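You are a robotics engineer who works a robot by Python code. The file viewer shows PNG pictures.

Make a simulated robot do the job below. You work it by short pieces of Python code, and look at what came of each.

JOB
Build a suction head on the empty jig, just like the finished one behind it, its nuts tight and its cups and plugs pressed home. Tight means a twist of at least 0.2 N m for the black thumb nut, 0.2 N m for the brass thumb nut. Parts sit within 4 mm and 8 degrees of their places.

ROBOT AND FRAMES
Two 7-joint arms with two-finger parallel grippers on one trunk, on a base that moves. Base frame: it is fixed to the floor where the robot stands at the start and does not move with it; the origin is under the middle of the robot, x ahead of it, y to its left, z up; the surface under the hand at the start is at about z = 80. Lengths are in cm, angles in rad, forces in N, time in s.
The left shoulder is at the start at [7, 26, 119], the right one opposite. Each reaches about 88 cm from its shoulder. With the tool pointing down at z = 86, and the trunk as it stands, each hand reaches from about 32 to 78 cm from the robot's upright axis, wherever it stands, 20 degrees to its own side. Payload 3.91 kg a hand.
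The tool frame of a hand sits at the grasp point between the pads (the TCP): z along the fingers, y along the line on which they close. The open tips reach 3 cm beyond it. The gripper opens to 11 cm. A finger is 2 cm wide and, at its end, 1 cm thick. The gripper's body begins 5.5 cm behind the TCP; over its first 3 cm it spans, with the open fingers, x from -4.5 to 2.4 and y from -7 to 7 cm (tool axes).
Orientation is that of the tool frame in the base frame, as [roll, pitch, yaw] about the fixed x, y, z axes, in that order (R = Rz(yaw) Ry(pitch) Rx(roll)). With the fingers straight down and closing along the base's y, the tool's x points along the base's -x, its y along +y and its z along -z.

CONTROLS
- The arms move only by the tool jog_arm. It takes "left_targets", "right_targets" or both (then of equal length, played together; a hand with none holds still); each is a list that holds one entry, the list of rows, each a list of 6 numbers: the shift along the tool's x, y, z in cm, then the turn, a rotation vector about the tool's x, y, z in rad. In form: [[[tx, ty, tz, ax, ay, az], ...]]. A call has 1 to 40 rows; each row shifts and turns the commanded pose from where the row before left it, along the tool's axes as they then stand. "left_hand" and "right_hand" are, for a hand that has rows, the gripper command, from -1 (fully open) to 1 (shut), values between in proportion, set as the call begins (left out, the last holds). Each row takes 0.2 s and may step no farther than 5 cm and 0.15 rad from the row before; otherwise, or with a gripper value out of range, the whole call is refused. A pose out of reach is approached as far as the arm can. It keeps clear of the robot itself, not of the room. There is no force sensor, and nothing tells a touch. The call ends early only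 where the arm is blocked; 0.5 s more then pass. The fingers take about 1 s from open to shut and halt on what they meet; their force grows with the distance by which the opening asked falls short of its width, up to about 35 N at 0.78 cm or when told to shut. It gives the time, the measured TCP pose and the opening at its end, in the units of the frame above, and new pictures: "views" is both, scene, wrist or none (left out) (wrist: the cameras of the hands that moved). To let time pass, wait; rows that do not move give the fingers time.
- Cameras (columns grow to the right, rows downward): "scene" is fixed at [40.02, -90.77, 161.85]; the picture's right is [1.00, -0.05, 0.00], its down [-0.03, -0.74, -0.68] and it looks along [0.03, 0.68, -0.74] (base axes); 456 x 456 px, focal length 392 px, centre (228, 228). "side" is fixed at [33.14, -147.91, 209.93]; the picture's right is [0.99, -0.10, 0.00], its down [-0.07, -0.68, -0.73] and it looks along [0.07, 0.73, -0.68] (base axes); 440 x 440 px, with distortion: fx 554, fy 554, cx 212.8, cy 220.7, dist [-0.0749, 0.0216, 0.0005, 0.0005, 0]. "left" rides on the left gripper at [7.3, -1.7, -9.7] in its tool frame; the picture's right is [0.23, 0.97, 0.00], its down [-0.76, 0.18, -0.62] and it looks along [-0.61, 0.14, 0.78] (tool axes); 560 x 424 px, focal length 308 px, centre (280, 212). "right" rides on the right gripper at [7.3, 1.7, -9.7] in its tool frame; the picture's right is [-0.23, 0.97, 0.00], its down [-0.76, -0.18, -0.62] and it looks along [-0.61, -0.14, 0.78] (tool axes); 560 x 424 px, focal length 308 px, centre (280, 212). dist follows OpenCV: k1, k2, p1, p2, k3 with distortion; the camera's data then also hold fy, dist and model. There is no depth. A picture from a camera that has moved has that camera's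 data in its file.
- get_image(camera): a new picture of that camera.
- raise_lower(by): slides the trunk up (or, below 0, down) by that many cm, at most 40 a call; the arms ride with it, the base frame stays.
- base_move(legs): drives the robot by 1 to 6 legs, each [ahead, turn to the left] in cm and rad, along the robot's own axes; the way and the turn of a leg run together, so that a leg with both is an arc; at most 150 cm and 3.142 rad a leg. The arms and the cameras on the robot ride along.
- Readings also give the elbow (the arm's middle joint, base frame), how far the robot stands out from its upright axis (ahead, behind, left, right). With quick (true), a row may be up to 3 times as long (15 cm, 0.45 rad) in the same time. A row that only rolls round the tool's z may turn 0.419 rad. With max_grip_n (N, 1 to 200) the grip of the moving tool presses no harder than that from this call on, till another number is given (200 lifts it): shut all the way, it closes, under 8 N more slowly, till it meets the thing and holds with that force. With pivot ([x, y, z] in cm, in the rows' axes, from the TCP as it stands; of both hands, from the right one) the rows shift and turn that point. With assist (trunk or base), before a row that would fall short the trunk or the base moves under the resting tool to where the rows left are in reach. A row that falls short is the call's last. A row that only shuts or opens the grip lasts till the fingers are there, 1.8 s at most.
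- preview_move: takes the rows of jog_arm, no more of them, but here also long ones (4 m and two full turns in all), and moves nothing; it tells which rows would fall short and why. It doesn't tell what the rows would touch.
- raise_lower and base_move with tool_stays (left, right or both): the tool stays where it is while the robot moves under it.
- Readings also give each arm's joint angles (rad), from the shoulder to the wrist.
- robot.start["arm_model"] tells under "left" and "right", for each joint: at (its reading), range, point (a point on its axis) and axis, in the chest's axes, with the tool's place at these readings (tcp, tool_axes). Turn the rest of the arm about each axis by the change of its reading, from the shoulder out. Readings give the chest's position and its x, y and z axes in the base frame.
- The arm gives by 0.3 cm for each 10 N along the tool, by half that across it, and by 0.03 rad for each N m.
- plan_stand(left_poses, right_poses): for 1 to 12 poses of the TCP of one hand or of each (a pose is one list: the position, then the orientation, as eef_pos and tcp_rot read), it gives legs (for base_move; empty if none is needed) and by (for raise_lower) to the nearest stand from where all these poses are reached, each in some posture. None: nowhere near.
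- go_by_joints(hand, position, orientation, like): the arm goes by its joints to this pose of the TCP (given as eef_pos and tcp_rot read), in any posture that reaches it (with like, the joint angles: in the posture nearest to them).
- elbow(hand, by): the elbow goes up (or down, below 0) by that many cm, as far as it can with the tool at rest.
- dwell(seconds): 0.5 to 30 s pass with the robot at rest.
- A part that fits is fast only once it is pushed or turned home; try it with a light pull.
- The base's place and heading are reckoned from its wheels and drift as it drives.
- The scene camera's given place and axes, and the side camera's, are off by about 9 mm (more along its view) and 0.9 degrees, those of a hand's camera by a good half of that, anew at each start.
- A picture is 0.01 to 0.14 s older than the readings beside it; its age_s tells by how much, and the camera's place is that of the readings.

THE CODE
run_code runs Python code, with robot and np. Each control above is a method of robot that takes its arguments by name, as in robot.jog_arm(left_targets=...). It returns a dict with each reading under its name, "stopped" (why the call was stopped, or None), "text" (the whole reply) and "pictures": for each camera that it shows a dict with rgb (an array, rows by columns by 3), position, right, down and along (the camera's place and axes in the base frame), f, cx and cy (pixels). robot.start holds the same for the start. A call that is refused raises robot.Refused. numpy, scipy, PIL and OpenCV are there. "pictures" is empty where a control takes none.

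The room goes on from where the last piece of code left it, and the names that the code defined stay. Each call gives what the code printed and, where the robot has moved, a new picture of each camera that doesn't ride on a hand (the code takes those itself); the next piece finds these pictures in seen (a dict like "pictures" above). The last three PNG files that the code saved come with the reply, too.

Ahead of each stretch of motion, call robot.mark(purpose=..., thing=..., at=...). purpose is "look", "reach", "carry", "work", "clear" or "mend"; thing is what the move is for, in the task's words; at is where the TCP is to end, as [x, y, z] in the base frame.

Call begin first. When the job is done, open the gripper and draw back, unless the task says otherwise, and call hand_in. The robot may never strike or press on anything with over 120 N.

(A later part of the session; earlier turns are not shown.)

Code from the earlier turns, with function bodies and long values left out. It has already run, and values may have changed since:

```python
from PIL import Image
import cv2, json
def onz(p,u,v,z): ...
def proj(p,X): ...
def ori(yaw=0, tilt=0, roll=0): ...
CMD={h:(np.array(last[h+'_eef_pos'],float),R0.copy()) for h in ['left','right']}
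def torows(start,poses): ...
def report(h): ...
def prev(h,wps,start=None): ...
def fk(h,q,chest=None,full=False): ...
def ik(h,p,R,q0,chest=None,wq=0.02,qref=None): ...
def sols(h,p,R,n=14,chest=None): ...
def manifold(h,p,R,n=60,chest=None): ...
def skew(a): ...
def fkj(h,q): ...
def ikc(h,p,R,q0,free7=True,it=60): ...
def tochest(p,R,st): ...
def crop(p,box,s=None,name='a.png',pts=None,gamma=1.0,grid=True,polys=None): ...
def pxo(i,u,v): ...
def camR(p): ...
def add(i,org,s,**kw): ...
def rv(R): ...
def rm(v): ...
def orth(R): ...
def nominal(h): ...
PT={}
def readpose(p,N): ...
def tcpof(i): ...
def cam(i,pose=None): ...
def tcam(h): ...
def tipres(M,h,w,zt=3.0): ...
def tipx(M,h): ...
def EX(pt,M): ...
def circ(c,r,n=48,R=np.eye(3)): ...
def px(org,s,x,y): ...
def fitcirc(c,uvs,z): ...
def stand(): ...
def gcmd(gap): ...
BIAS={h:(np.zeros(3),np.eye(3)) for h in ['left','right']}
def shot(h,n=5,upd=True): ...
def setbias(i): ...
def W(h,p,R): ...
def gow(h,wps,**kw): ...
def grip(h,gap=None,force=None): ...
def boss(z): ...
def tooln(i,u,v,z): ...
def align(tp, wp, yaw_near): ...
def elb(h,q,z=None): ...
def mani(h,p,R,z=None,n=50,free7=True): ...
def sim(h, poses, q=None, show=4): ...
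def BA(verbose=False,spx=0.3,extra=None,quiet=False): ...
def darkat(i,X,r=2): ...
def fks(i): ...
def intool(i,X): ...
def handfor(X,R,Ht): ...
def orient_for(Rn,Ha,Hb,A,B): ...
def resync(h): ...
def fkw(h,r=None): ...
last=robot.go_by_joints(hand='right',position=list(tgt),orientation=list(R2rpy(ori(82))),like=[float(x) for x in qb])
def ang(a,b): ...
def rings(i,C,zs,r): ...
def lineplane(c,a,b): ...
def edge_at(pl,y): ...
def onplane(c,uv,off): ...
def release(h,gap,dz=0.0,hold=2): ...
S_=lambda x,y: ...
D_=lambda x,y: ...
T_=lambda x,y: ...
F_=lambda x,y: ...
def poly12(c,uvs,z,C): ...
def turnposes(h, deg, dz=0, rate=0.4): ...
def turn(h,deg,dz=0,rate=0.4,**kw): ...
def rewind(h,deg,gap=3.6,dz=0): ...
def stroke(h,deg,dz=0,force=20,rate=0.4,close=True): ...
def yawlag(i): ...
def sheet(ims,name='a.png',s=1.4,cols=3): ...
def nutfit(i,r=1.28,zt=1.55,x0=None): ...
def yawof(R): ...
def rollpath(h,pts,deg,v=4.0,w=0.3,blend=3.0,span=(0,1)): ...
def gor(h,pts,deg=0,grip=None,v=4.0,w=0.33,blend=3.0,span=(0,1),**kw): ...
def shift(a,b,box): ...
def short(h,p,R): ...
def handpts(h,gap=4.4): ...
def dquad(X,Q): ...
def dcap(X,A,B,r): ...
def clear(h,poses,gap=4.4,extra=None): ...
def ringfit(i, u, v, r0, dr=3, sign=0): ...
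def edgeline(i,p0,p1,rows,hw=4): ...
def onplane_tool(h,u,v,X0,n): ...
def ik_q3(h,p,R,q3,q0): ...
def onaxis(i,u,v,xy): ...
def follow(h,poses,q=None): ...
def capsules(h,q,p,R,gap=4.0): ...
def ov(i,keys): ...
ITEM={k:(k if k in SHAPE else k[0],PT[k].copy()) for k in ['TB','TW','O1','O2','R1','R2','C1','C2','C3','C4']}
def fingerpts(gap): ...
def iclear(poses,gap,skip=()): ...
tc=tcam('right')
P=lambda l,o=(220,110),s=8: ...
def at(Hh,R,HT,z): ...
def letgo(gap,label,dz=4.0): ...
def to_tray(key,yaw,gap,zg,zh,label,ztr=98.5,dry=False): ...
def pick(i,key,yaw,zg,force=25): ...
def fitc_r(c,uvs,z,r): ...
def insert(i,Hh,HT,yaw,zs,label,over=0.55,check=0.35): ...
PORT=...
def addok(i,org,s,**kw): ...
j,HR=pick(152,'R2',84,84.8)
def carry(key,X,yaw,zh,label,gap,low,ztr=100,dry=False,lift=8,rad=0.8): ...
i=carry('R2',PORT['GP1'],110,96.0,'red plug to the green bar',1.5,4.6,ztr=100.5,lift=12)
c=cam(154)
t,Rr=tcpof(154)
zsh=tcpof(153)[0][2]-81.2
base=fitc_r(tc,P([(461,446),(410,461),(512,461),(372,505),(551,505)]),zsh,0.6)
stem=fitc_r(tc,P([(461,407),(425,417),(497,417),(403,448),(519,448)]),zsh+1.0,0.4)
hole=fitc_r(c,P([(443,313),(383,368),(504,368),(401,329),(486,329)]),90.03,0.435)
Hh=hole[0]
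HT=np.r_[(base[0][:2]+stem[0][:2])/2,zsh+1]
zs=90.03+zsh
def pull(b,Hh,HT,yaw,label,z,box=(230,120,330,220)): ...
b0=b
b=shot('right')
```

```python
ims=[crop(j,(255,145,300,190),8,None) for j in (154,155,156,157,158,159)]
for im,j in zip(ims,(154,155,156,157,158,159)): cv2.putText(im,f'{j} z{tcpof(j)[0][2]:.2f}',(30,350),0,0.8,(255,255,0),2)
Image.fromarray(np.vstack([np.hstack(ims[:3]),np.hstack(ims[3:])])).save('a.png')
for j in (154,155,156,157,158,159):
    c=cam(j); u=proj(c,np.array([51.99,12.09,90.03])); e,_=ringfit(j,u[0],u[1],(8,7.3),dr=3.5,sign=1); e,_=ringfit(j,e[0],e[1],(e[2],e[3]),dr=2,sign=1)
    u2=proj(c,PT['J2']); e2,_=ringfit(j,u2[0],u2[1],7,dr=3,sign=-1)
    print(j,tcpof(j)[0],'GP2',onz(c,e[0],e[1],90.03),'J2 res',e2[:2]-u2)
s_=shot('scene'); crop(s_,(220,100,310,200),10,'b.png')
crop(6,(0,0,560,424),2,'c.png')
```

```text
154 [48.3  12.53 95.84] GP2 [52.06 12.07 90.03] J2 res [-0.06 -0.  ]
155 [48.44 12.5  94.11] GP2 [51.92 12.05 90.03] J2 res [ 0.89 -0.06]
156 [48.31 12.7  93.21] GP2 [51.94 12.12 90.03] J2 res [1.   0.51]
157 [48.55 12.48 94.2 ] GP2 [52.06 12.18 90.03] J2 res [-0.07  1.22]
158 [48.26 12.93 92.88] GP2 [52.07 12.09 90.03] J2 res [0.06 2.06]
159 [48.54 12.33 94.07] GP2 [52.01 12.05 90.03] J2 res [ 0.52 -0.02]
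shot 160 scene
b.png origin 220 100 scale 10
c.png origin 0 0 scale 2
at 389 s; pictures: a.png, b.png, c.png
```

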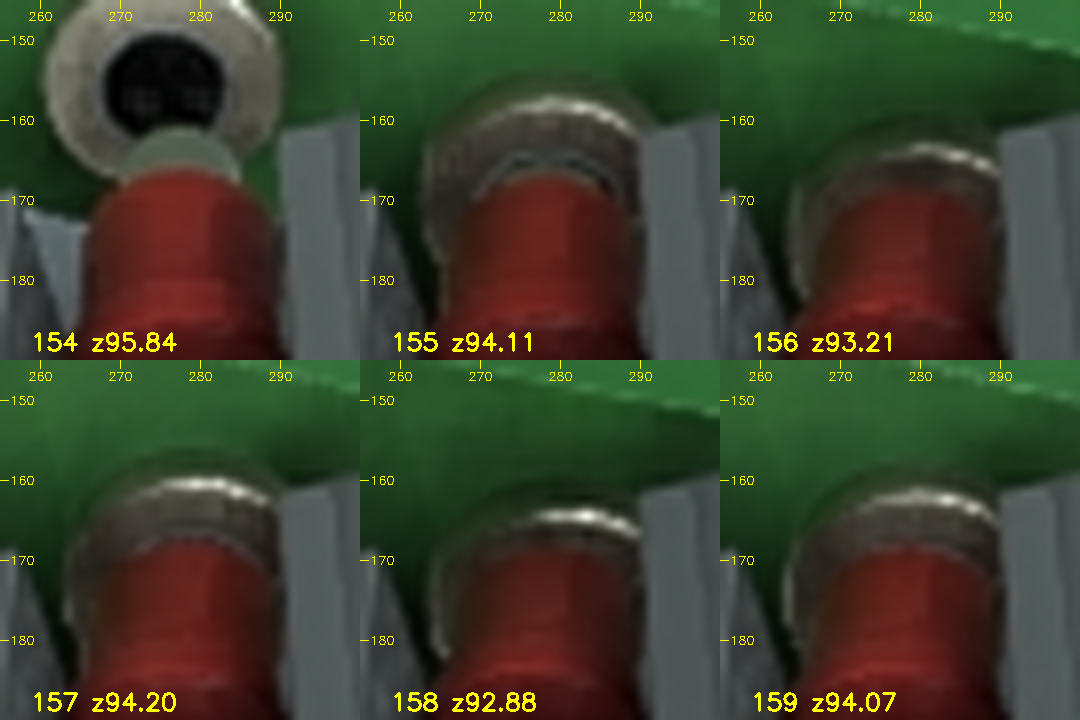

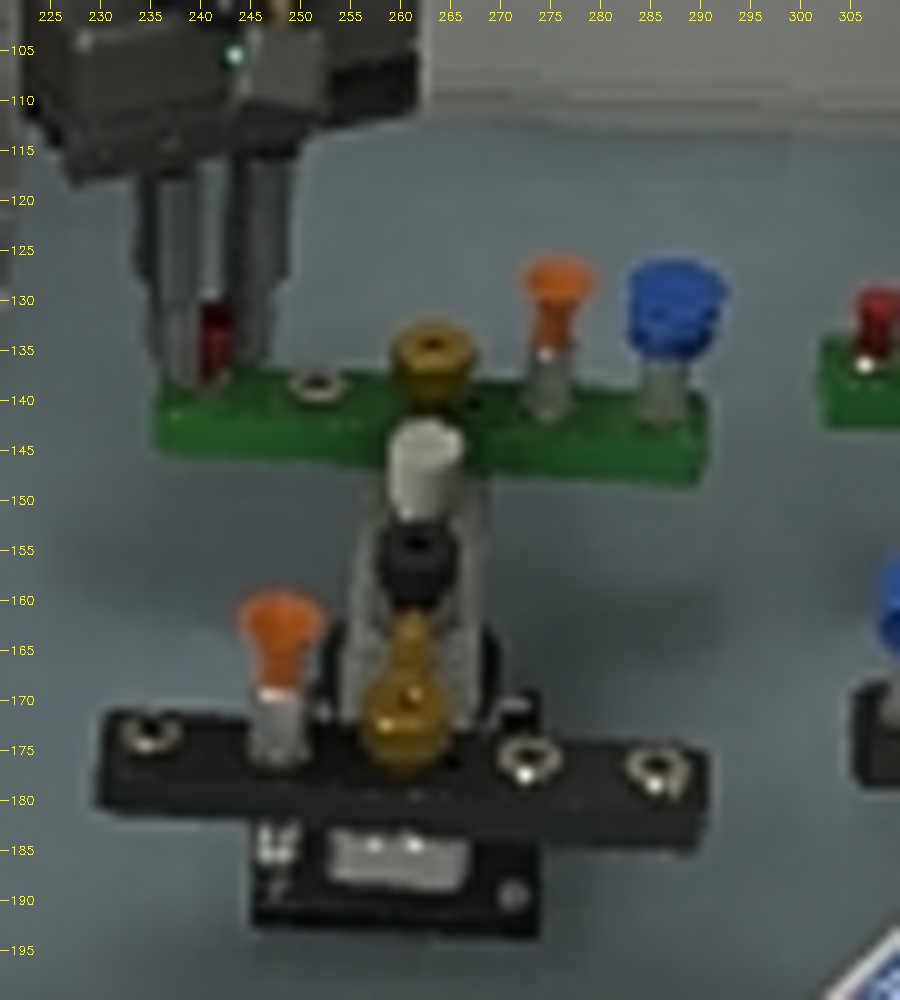

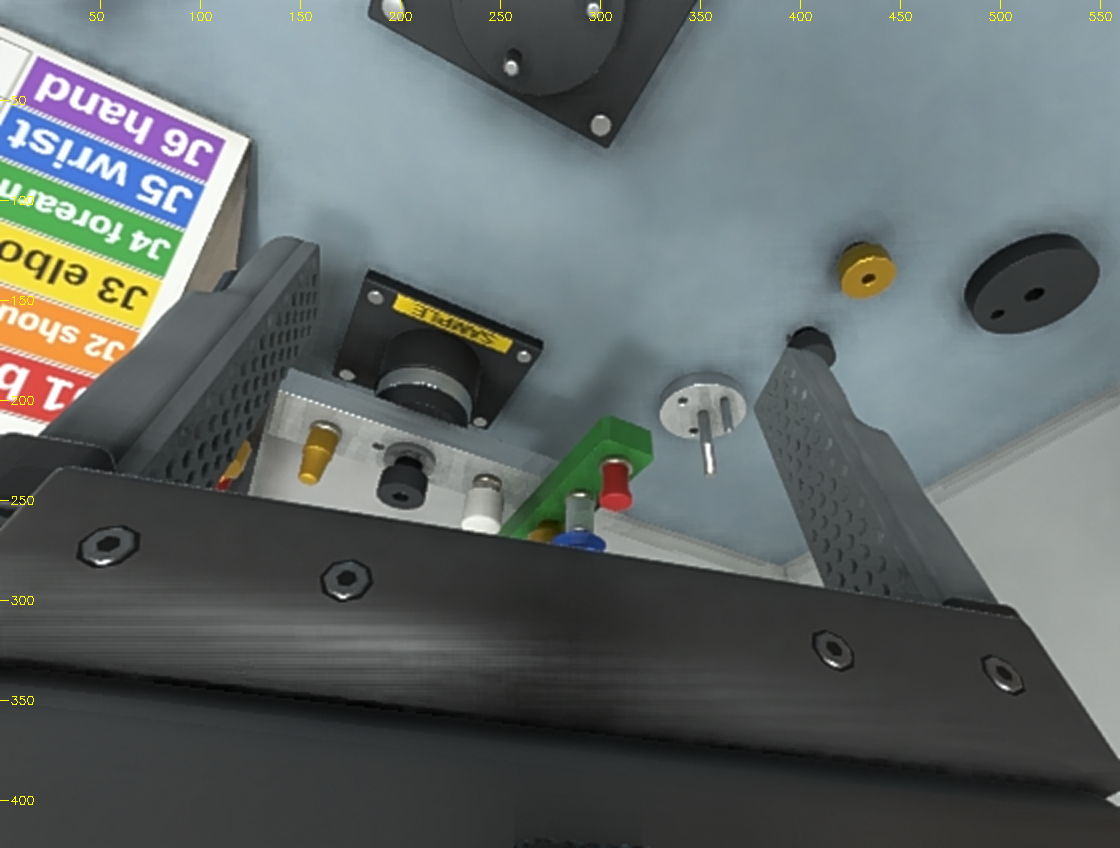

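```python
rows=[]
for nm,(a_,b_),v0 in (('barb',(127,128),155),('O1',(134,135),138),('O2',(141,143),135),('C4',(149,150),138),('R2',(158,159),152)):
    r_=[crop(j,(256,v0,300,v0+24),12,None,grid=False,gamma=0.8) for j in (a_,b_)]
    im=np.hstack(r_); cv2.putText(im,nm,(5,25),0,0.8,(255,255,0),2); rows.append(im)
Image.fromarray(np.vstack(rows[:3])).save('a.png'); Image.fromarray(np.vstack(rows[3:])).save('b.png')
crop(147,(110,20,220,110),10,'c.png')
```

```text
c.png origin 110 20 scale 10
at 389 s; pictures: a.png, b.png, c.png
```

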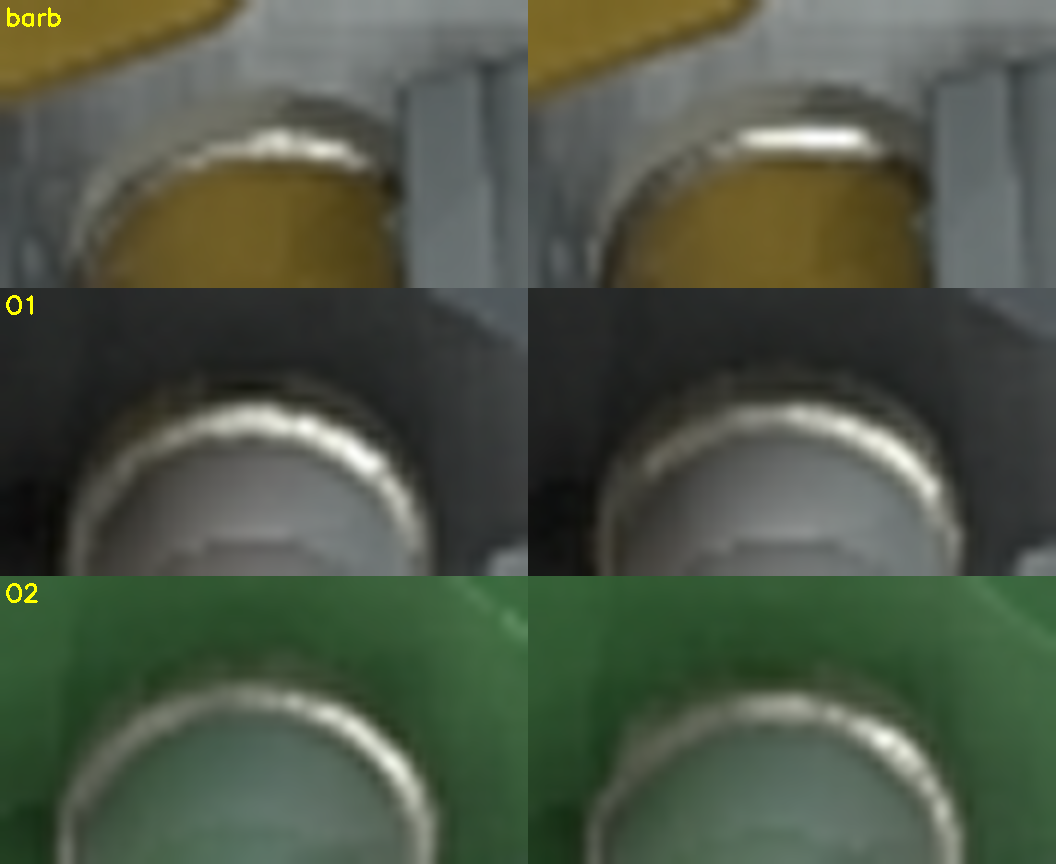

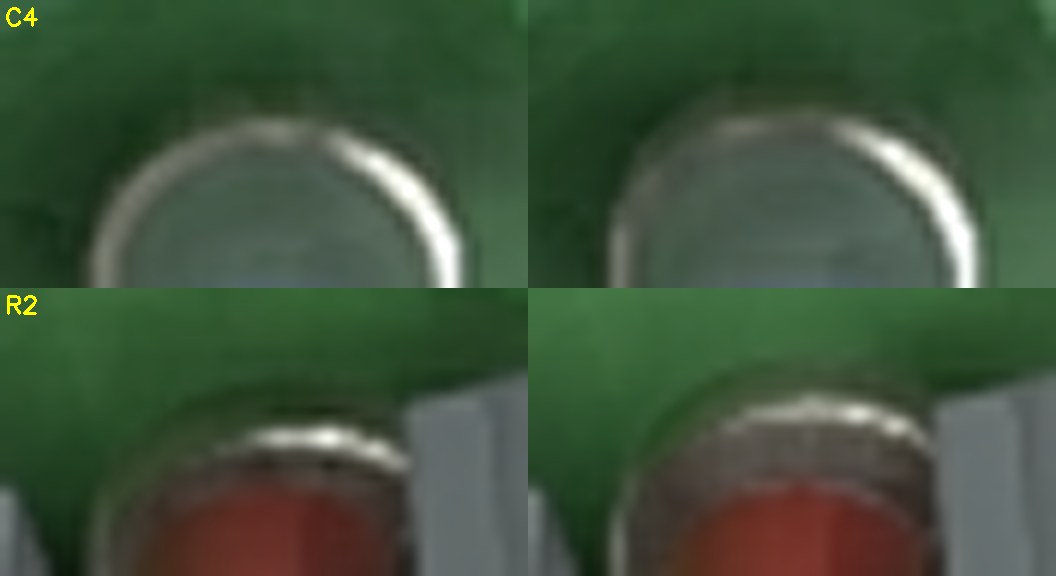

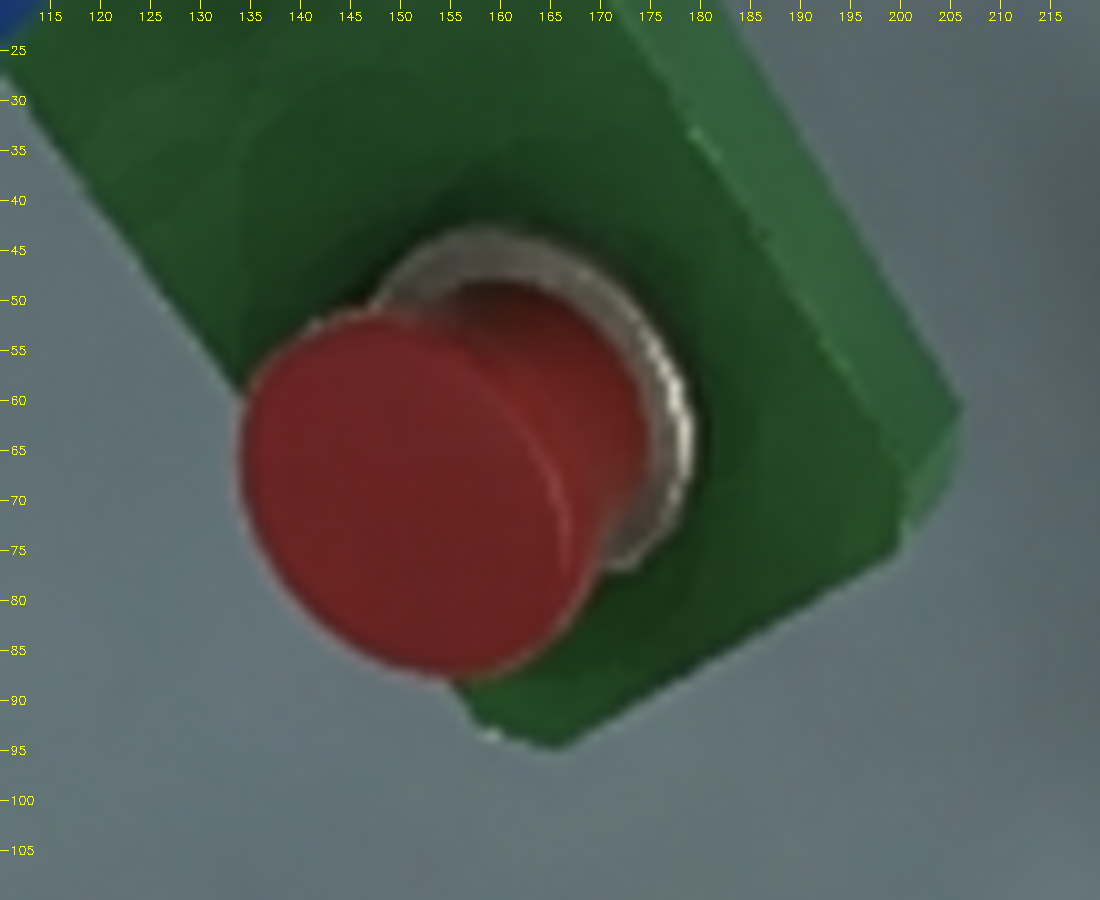

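```python
robot.mark(purpose='carry',thing='red plug back down on its ring',at=[48.5,12.6,93.3])
gow('right',[at(Hh,ori(110),HT,93.1)],v=0.35)
b=shot('right')
ITEM['R2']=('R',np.array([48.48,12.6,91.85]))
j=letgo(2.6,'red plug',dz=4.2); crop(j,(150,20,410,280),4,'b.png'); 
Image.fromarray(np.hstack([crop(b,(250,145,305,215),9,None),crop(j,(250,115,305,185),9,None)])).save('a.png')
```

```text
right pos [48.24 12.81 93.39] err [-0.23  0.09  0.23] rot err(deg) [0.12 0.04 0.12] gap 1.46 q [ 1.43 -0.26 -2.    1.49 -1.16 -0.09  1.51] t 390.6 chestz 135.75
shot 161 right est [48.3  12.72 93.4 ] est-cmd [-0.16  0.    0.24] [0.14 0.07 0.13] est-fk [0.04 0.14 0.03] [ 0.1  -0.05 -0.02]
shot 162 right est [48.55 12.45 97.33] est-cmd [ 0.08 -0.27 -0.04] [-0.35  0.06  0.11] est-fk [0.13 0.02 0.02] [-0.01 -0.02 -0.1 ]
b.png origin 150 20 scale 4
at 392 s; pictures: scene, side, b.png, a.png
```

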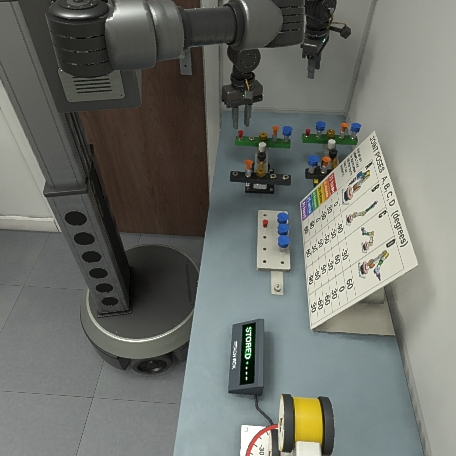

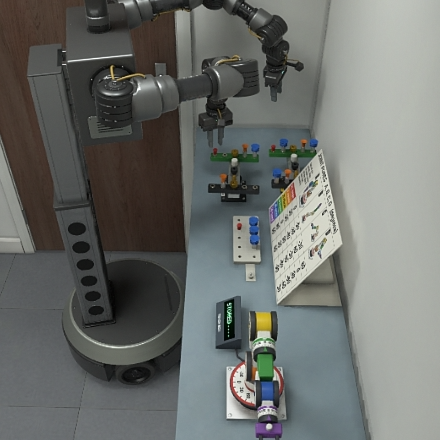

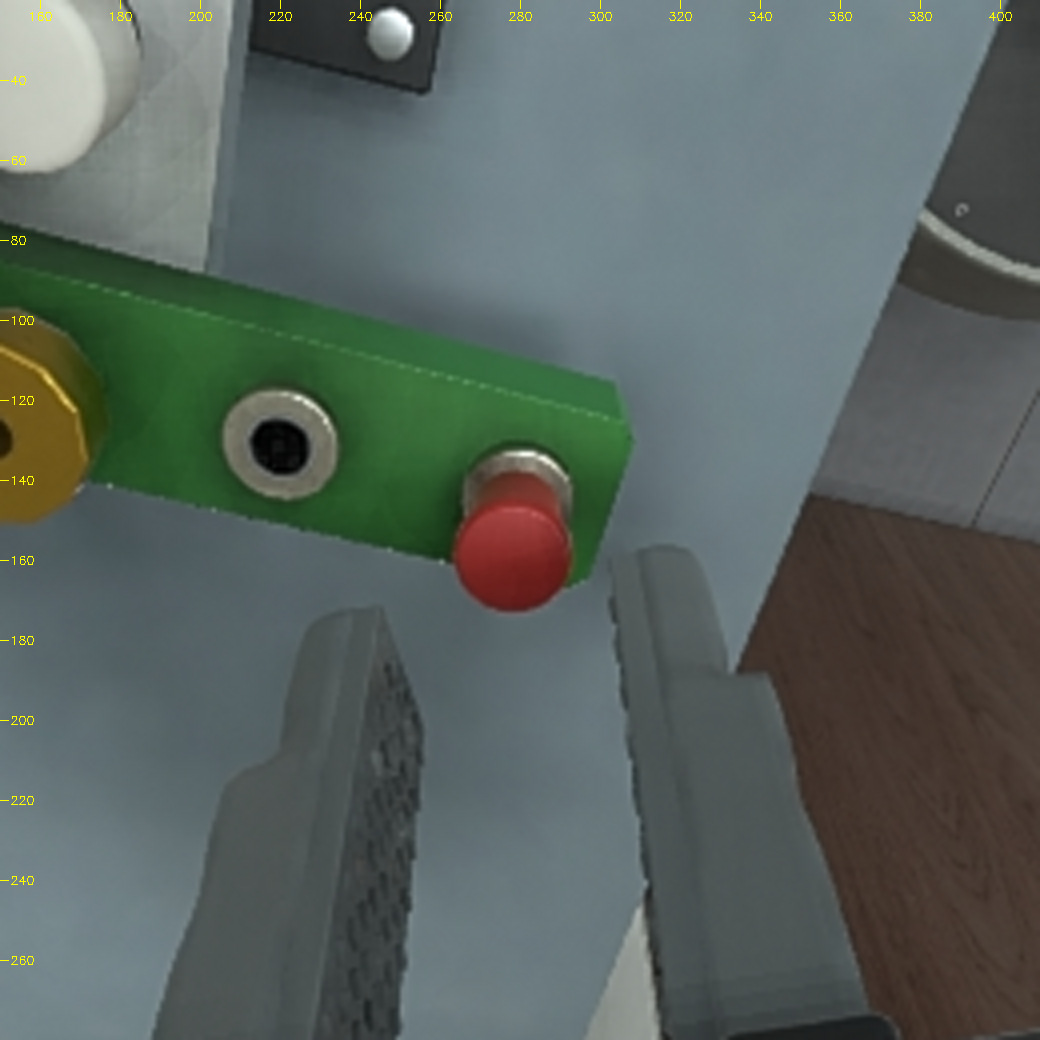

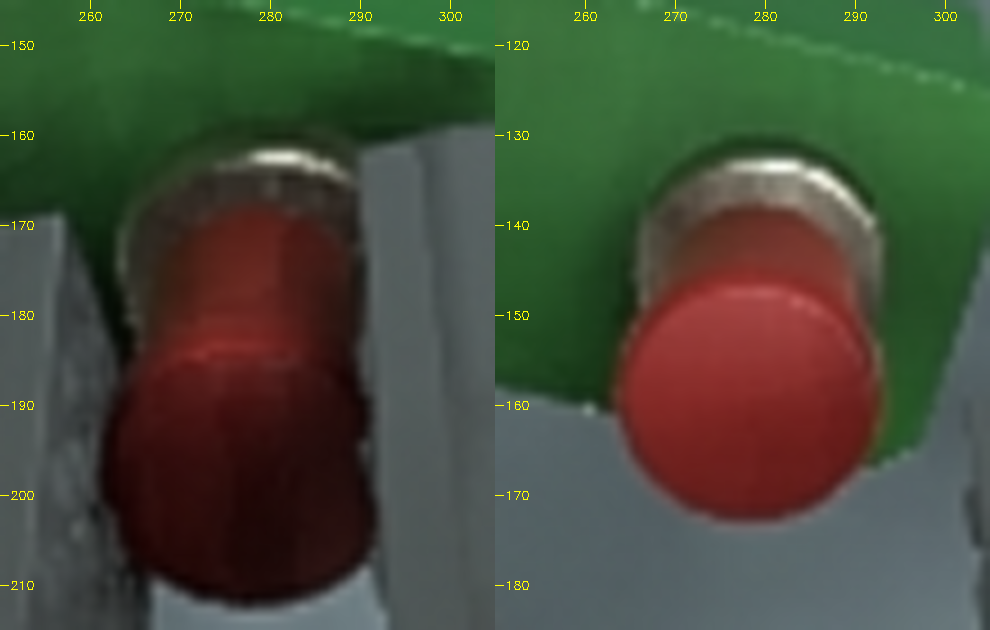

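```python
addok(162,(150,20),4,J2=(390,33)); c=cam(162); Q=lambda l:[(250+(x-495)/9,115+y/9) for x,y in l]
ring=fitc_r(c,Q([(768,155),(700,172),(840,180),(640,260),(882,255)]),89.95,0.873); print(ring)
for z in (91.7,91.8,91.9,92.0,92.1): print(z,fitcirc(c,Q([(750,523),(617,395),(882,395),(660,490),(840,490),(750,281)]),z))
c=cam(147); Q=lambda l:[(110+x/10,20+y/10) for x,y in l]
ring=fitc_r(c,Q([(490,226),(600,262),(675,360),(693,440),(660,535),(410,258)]),89.95,0.873); print('sample',ring)
for z in (91.7,91.8,91.9,92.0): print(z,fitcirc(c,Q([(238,450),(290,600),(450,682),(560,620),(350,310),(275,350)]),z))
```

```text
rms px 0.18
 big 101 KP2 [-0.07  1.  ]
 big 102 KP2 [0.02 1.07]
(array([48.39, 12.59, 89.95]), np.float64(0.047))
91.7 (array([48.49, 12.61, 91.7 ]), np.float64(0.8371014433533659), np.float64(0.011122849852053807))
91.8 (array([48.5 , 12.56, 91.8 ]), np.float64(0.8316845834744722), np.float64(0.011050874203932026))
91.9 (array([48.5, 12.5, 91.9]), np.float64(0.826267723594946), np.float64(0.010978898555979555))
92.0 (array([48.51, 12.45, 92.  ]), np.float64(0.8208508637173371), np.float64(0.01090692290656825))
92.1 (array([48.52, 12.4 , 92.1 ]), np.float64(0.8154340038376926), np.float64(0.010834947258927419))
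sample (array([69.79, 13.2 , 89.95]), np.float64(0.037))
91.7 (array([69.79, 13.26, 91.7 ]), np.float64(0.822301074914534), np.float64(0.02365509956299039))
91.8 (array([69.79, 13.21, 91.8 ]), np.float64(0.8171486010052975), np.float64(0.02350687856634548))
91.9 (array([69.79, 13.17, 91.9 ]), np.float64(0.8119961270961704), np.float64(0.023358657573066433))
92.0 (array([69.79, 13.12, 92.  ]), np.float64(0.8068436531899553), np.float64(0.023210436580348492))
at 392 s; pictures: none, as the robot has not moved
```

```python
i=to_tray('C3',100,4.0,86.45,90.3,'second blue cup in the tray',ztr=100)
c=cam(i); print({k:((proj(c,PT[k])-[150,40])*4).round(0) for k in ('C3','C2','R1','J1','J3')})
```

```text
{'sign': (5.5, 12, [1.0, -3.0, 3.0])}
items {}
0 [48.74 11.9  98.51] q [ 1.53 -0.22 -1.93  1.6  -1.22 -0.04  1.58] elbow [ 54.24  -9.35 133.39] m 0.18 j2 e 0.00
12 [ 58.33 -17.8   90.15] q [ 1.43  0.52 -2.09  1.76 -1.01 -0.22  1.14] elbow [ 54.75 -37.13 129.52] m 0.46 j5 e 0.00
elbow y range -37.306027920109415 -9.352910009801118
descent:
items {'R1': (0.79, 9), 'C2': (1.55, 5), 'C3': (0.39, 5)}
{'sign': (3.5, 9, [1.0, -3.0, 3.0])}
right pos [ 58.5  -18.11  90.41] err [ 0.17 -0.31  0.26] rot err(deg) [-0.11 -0.05  0.24] gap 4.02 q [ 1.47  0.53 -2.1   1.79 -1.01 -0.21  1.16] t 395.3 chestz 134.69
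shot 163 right est [ 58.53 -18.09  90.4 ] est-cmd [ 0.21 -0.29  0.25] [-0.1  -0.04  0.26] est-fk [ 0.05 -0.   -0.04] [0.02 0.03 0.03]
a.png origin 150 40 scale 4
{'C3': array([519., 495.]), 'C2': array([540., 174.]), 'R1': array([818., 434.]), 'J1': array([883., 989.]), 'J3': array([591., 980.])}
at 395 s; pictures: scene, side, a.png
```

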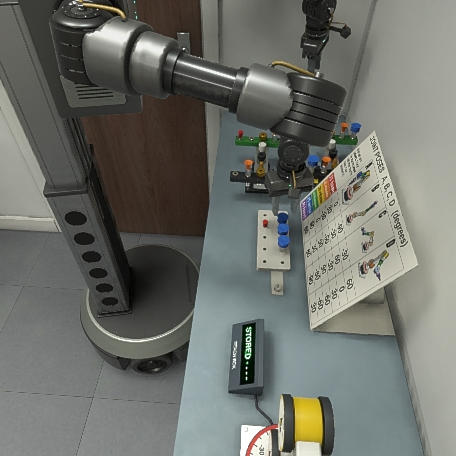

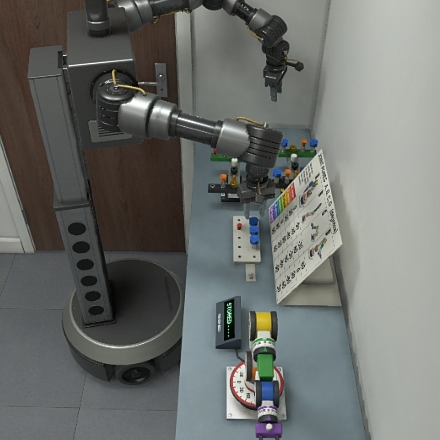

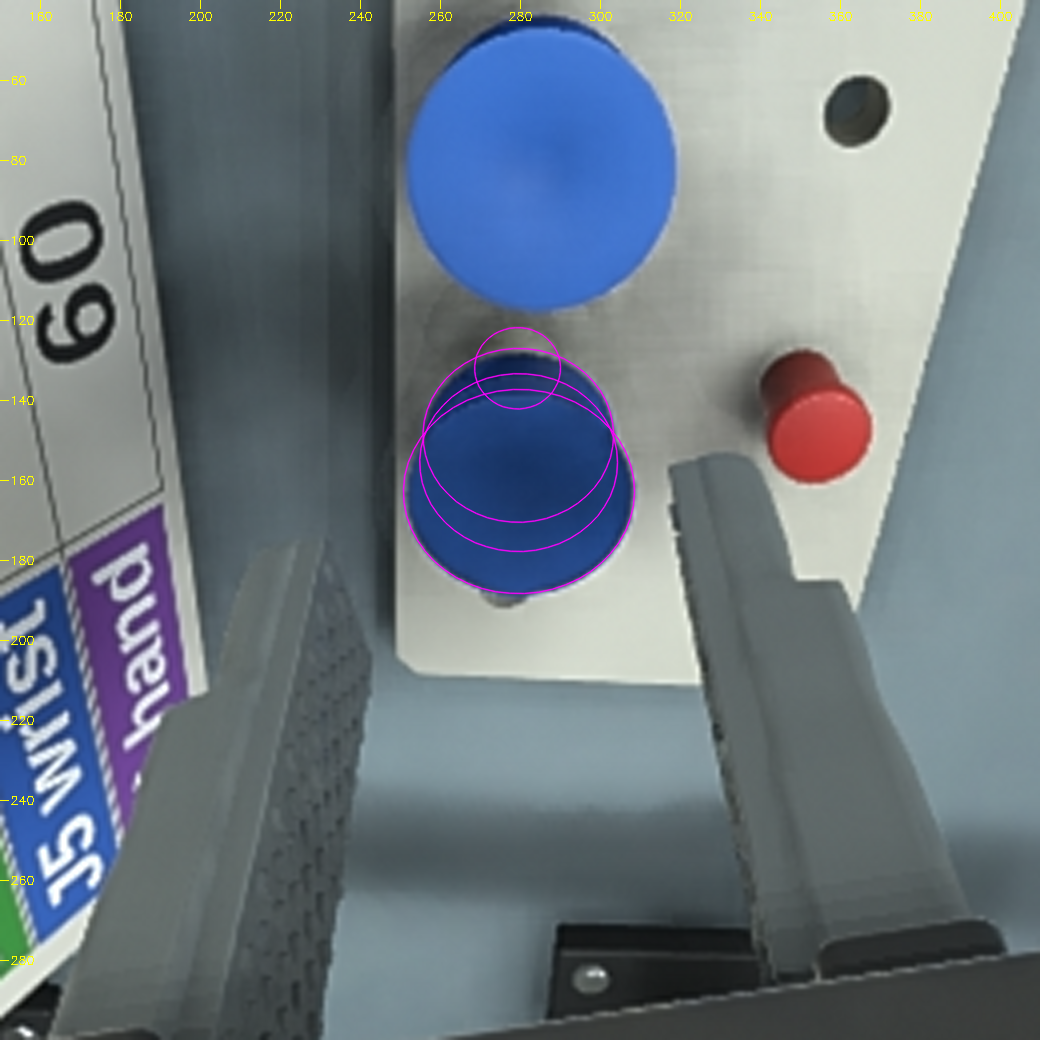

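```python
addok(163,(150,40),4,C3=(519,496),C2=(542,171),R1=(820,436),J3=(591,978))
j,HC=pick(163,'C3',100,86.45)
assert 2.7<last['right_finger_gap']<3.3
i=carry('C3',PORT['GP2'],145,97.8,'second blue cup to the green bar',3.0,6.25,ztr=101,lift=10)
c=cam(i); print({k:((proj(c,PT[k])-[150,20])*4).round(0) for k in ('J1','J2','J3','J4')})
```

```text
rms px 0.18
 big 101 KP2 [-0.08  1.  ]
 big 102 KP2 [0.04 1.08]
right pos [ 58.38 -18.03  86.39] err [ 0.13 -0.32  0.19] rot err(deg) [-0.19 -0.1   0.47] gap 4.02 q [ 1.38  0.5  -2.11  1.69 -0.96 -0.24  1.09] t 396.7 chestz 134.69
right pos [ 58.34 -18.02  86.39] err [ 0.09 -0.31  0.19] rot err(deg) [-0.19 -0.09  0.13] gap 2.84 q [ 1.38  0.5  -2.11  1.7  -0.96 -0.24  1.1 ] t 397.7 chestz 134.69
shot 164 right est [ 58.4  -17.94  86.4 ] est-cmd [ 0.15 -0.23  0.2 ] [-0.14 -0.08  0.17] est-fk [ 0.13  0.01 -0.03] [ 0.03 -0.1  -0.05]
top in tool [ 0.06 -0.06  1.01]
g.png origin 220 110 scale 8
{'sign': (4.3, 0, [1.0, -2.5, 3.0])}
items {}
0 [ 58.25 -17.71  86.7 ] q [ 1.39  0.5  -2.11  1.7  -0.96 -0.24  1.11] elbow [ 54.63 -36.59 126.81] m 0.46 j3 e 0.00
16 [51.91 12.19 97.7 ] q [ 1.58 -0.23 -1.99  1.51 -1.15  0.04  0.9 ] elbow [ 54.24  -9.16 133.89] m 0.17 j2 e 0.00
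elbow y range -37.90410381181265 -9.164965572830441
held part {'bGP2': 1.4}
right pos [51.62 11.98 97.7 ] err [-0.29 -0.21  0.  ] rot err(deg) [-0.06 -0.03  0.39] gap 2.84 q [ 1.59 -0.23 -1.99  1.52 -1.15  0.03  0.9 ] t 401.6 chestz 134.6
shot 165 right est [51.71 11.98 97.69] est-cmd [-0.2  -0.21 -0.01] [-0.03 -0.07  0.38] est-fk [ 0.01 -0.05 -0.06] [0.01 0.1  0.03]
a.png origin 150 20 scale 4
b.png origin 220 110 scale 8
{'J1': array([1114., -248.]), 'J2': array([672., 154.]), 'J3': array([ 886., -749.]), 'J4': array([ 414., -194.])}
at 402 s; pictures: scene, side, g.png, a.png, b.png
```

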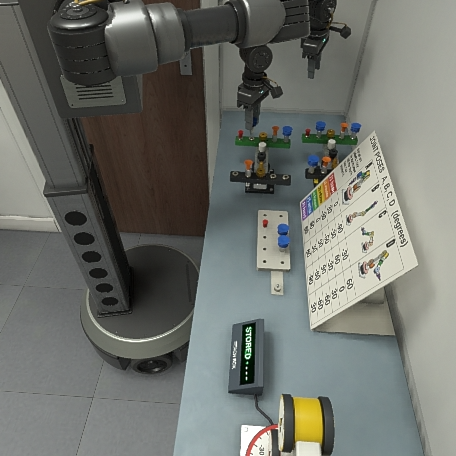

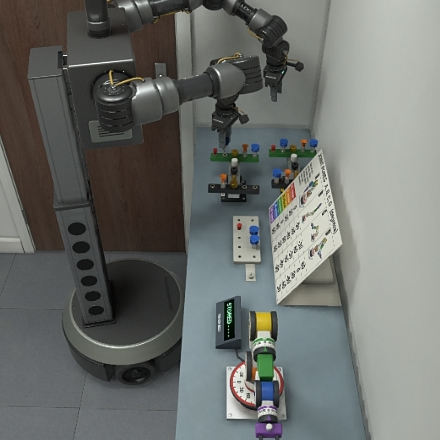

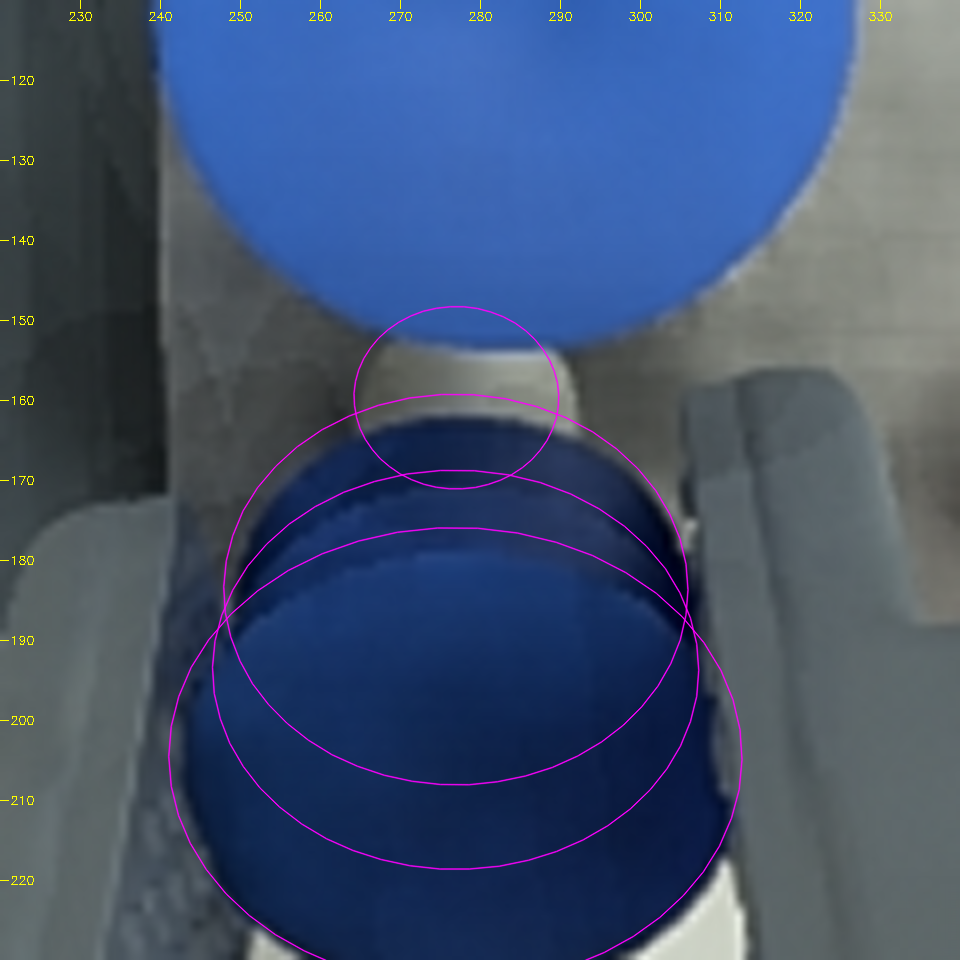

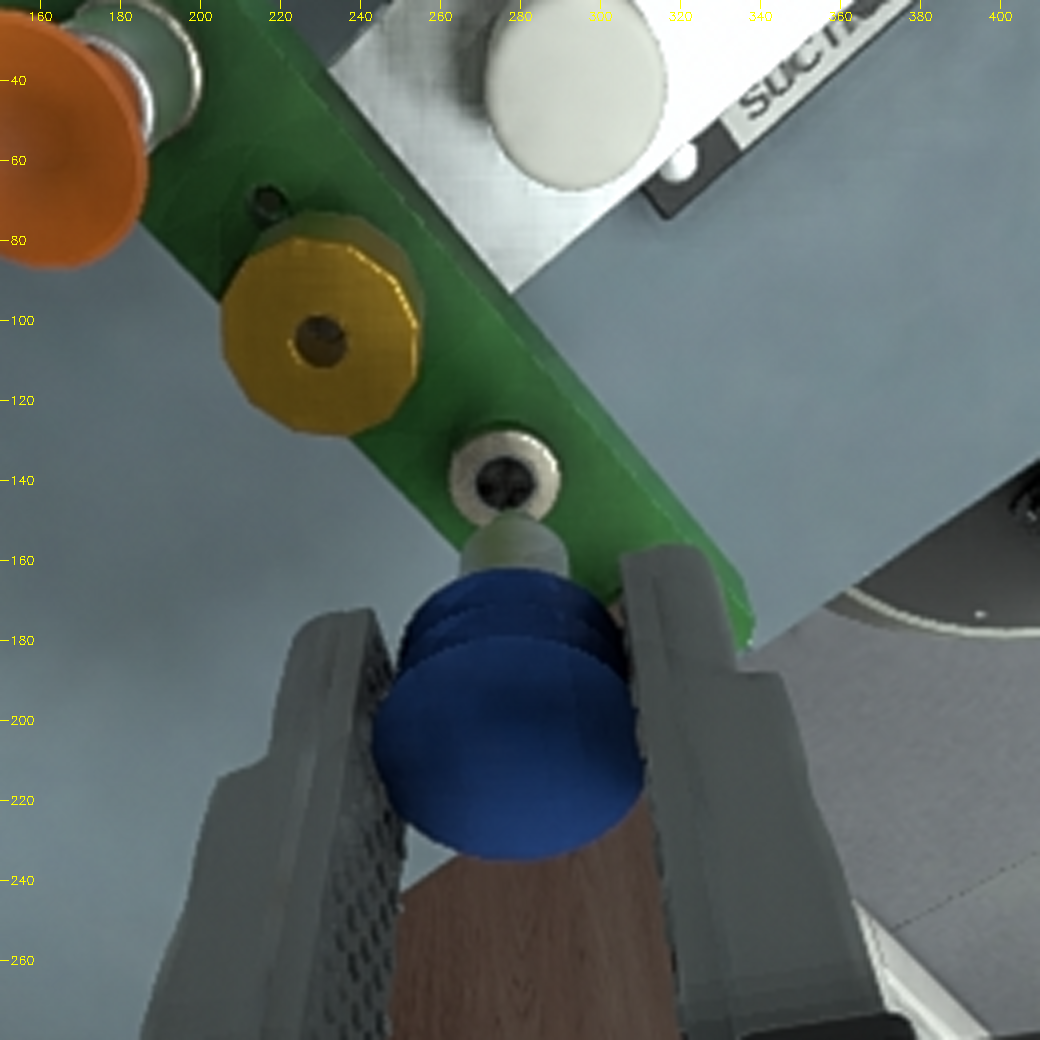

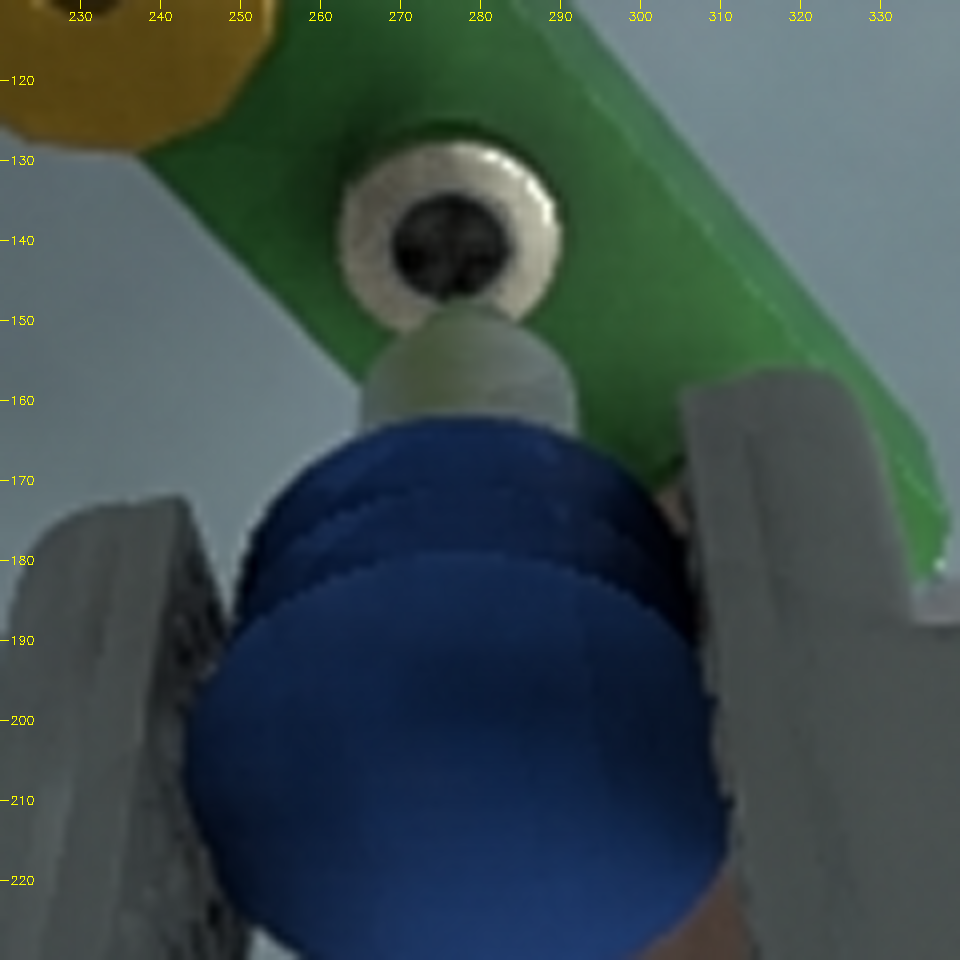

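```python
addok(165,(150,20),4,J2=(678,160))
c=cam(165); t,Rr=tcpof(165); zsh=tcpof(164)[0][2]-81.2; print(t, HC,zsh)
base=fitc_r(tc,P([(395,345),(545,345),(366,388),(574,388)]),zsh,0.74); print('base',base)
stem=fitc_r(tc,P([(470,301),(435,311),(506,311)]),zsh+1.0,0.4); print('stem',stem)
hole=fitc_r(c,P([(450,193),(392,247),(509,247),(409,209),(492,209)]),90.03,0.435); print('hole',hole)
Hh=hole[0]; HT=np.r_[(base[0][:2]+stem[0][:2])/2,zsh+1]; zs=90.03+zsh
assert np.abs(Hh[:2]-PORT['GP2']).max()<0.3 and np.abs(HT[:2]).max()<0.3
a,b=insert(165,Hh,HT,145,zs,'blue cup',over=0.95)
if b:
    k=pull(b,Hh,HT,145,'blue cup',zs+0.3)
    Image.fromarray(np.hstack([crop(j,(256,138,300,162),12,None,grid=False,gamma=0.8) for j in (b,k)])).save('c.png')
```

```text
rms px 0.18
 big 101 KP2 [-0.08  1.  ]
 big 102 KP2 [0.04 1.07]
[51.84 11.99 97.67] [ 0.06 -0.06  1.01] 5.201208101646344
base (array([-0.09,  0.02,  5.2 ]), np.float64(0.001))
stem (array([-0.12,  0.02,  6.2 ]), np.float64(0.007))
hole (array([51.96, 12.04, 90.03]), np.float64(0.011))
right pos [52.11 12.22 95.92] err [-0.01  0.02  0.31] rot err(deg) [ 0.15 -0.3   0.15] gap 2.84 q [ 1.55 -0.23 -2.02  1.48 -1.13  0.01  0.88] t 403.7 chestz 134.61
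shot 166 right est [52.13 12.23 95.96] est-cmd [0.01 0.04 0.34] [ 0.16 -0.28  0.15] est-fk [ 0.09  0.09 -0.04] [-0.02  0.03 -0.04]
entry error 0.38
a.png origin 180 60 scale 5
at 404 s; pictures: scene, side, a.png
```

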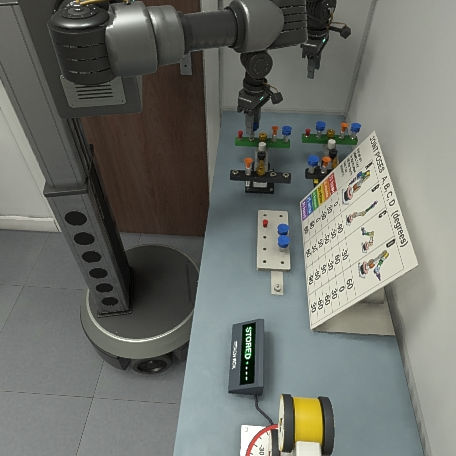

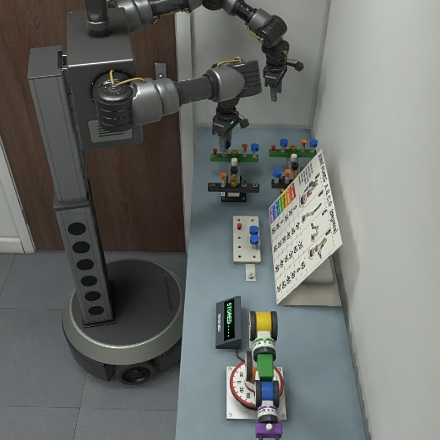

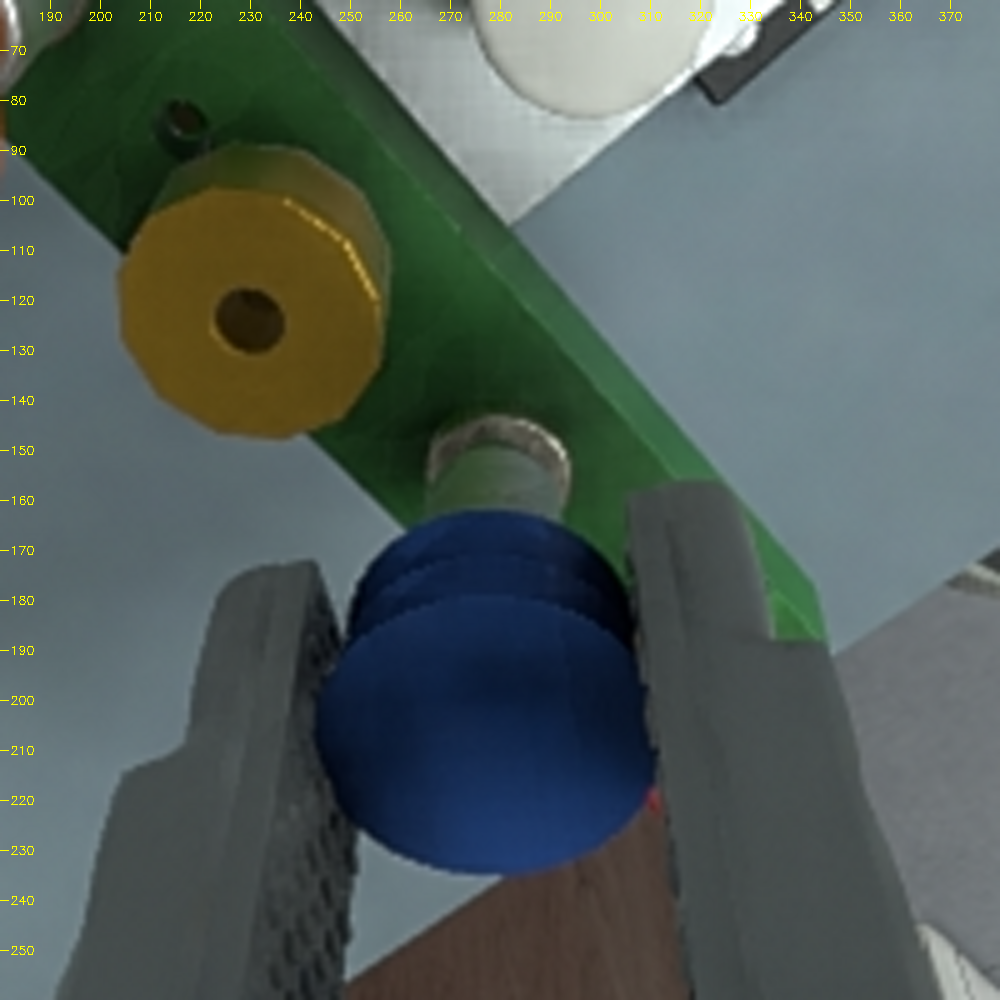

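```python
for j,uv in ((165,px((150,20),4,321,341)),(166,px((180,60),5,250,320))):
    print(j,'nut',onz(cam(j),*uv,91.72), tcpof(j)[0])
u=proj(cam(166),PT['J2']); print('J2',(u-[180,60])*5)
Q=lambda l:[px((180,60),5,*a) for a in l]
for z in (5.9,6.05,6.2,6.35): print(z,fitc_r(tc,Q([(498,415),(455,430),(545,430),(428,475),(571,475)]),z+0.08,0.873))
print(at(Hh,ori(145),HT,95.58)[0],CMD['right'][0],BIAS['right'][0])
crop(166,(255,132,305,172),20,'a.png',gamma=0.8)
```

```text
165 nut [55.53 11.58 91.72] [51.84 11.99 97.67]
166 nut [55.5  11.91 91.72] [52.13 12.23 95.96]
J2 [736.59  21.84]
5.9 (array([-0.24,  0.05,  5.98]), np.float64(0.046))
6.05 (array([-0.3 ,  0.04,  6.13]), np.float64(0.04))
6.2 (array([-0.37,  0.02,  6.28]), np.float64(0.034))
6.35 (array([-0.44,  0.01,  6.43]), np.float64(0.027))
[52.05 11.99 95.58] [52.12 12.2  95.61] [-0.07 -0.2  -0.03]
a.png origin 255 132 scale 20
at 404 s; pictures: a.png
```

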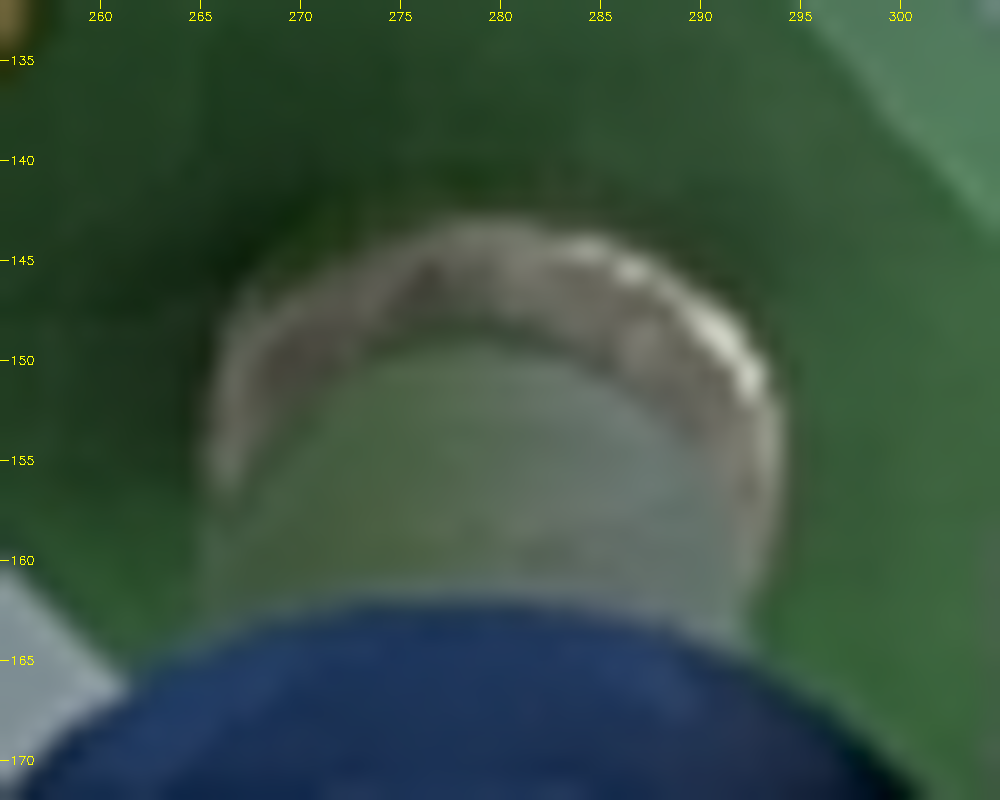

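```python
robot.mark(purpose='mend',thing='blue cup stem off the port rim',at=[52.0,12.0,96.6])
gow('right',[at(Hh,ori(145),HT,96.65)],v=0.5)
i=shot('right'); crop(i,(220,110,340,230),8,'b.png'); crop(i,(150,20,410,280),4,'a.png')
```

```text
right pos [52.12 11.89 96.74] err [ 0.   -0.31  0.06] rot err(deg) [-0.02 -0.24  0.15] gap 2.84 q [ 1.57 -0.23 -2.    1.5  -1.14  0.02  0.89] t 404.7 chestz 134.6
shot 167 right est [52.08 11.99 96.77] est-cmd [-0.04 -0.21  0.09] [-0.07 -0.18  0.16] est-fk [-0.01 -0.01 -0.02] [ 0.03  0.12 -0.04]
b.png origin 220 110 scale 8
a.png origin 150 20 scale 4
at 405 s; pictures: scene, side, b.png, a.png
```

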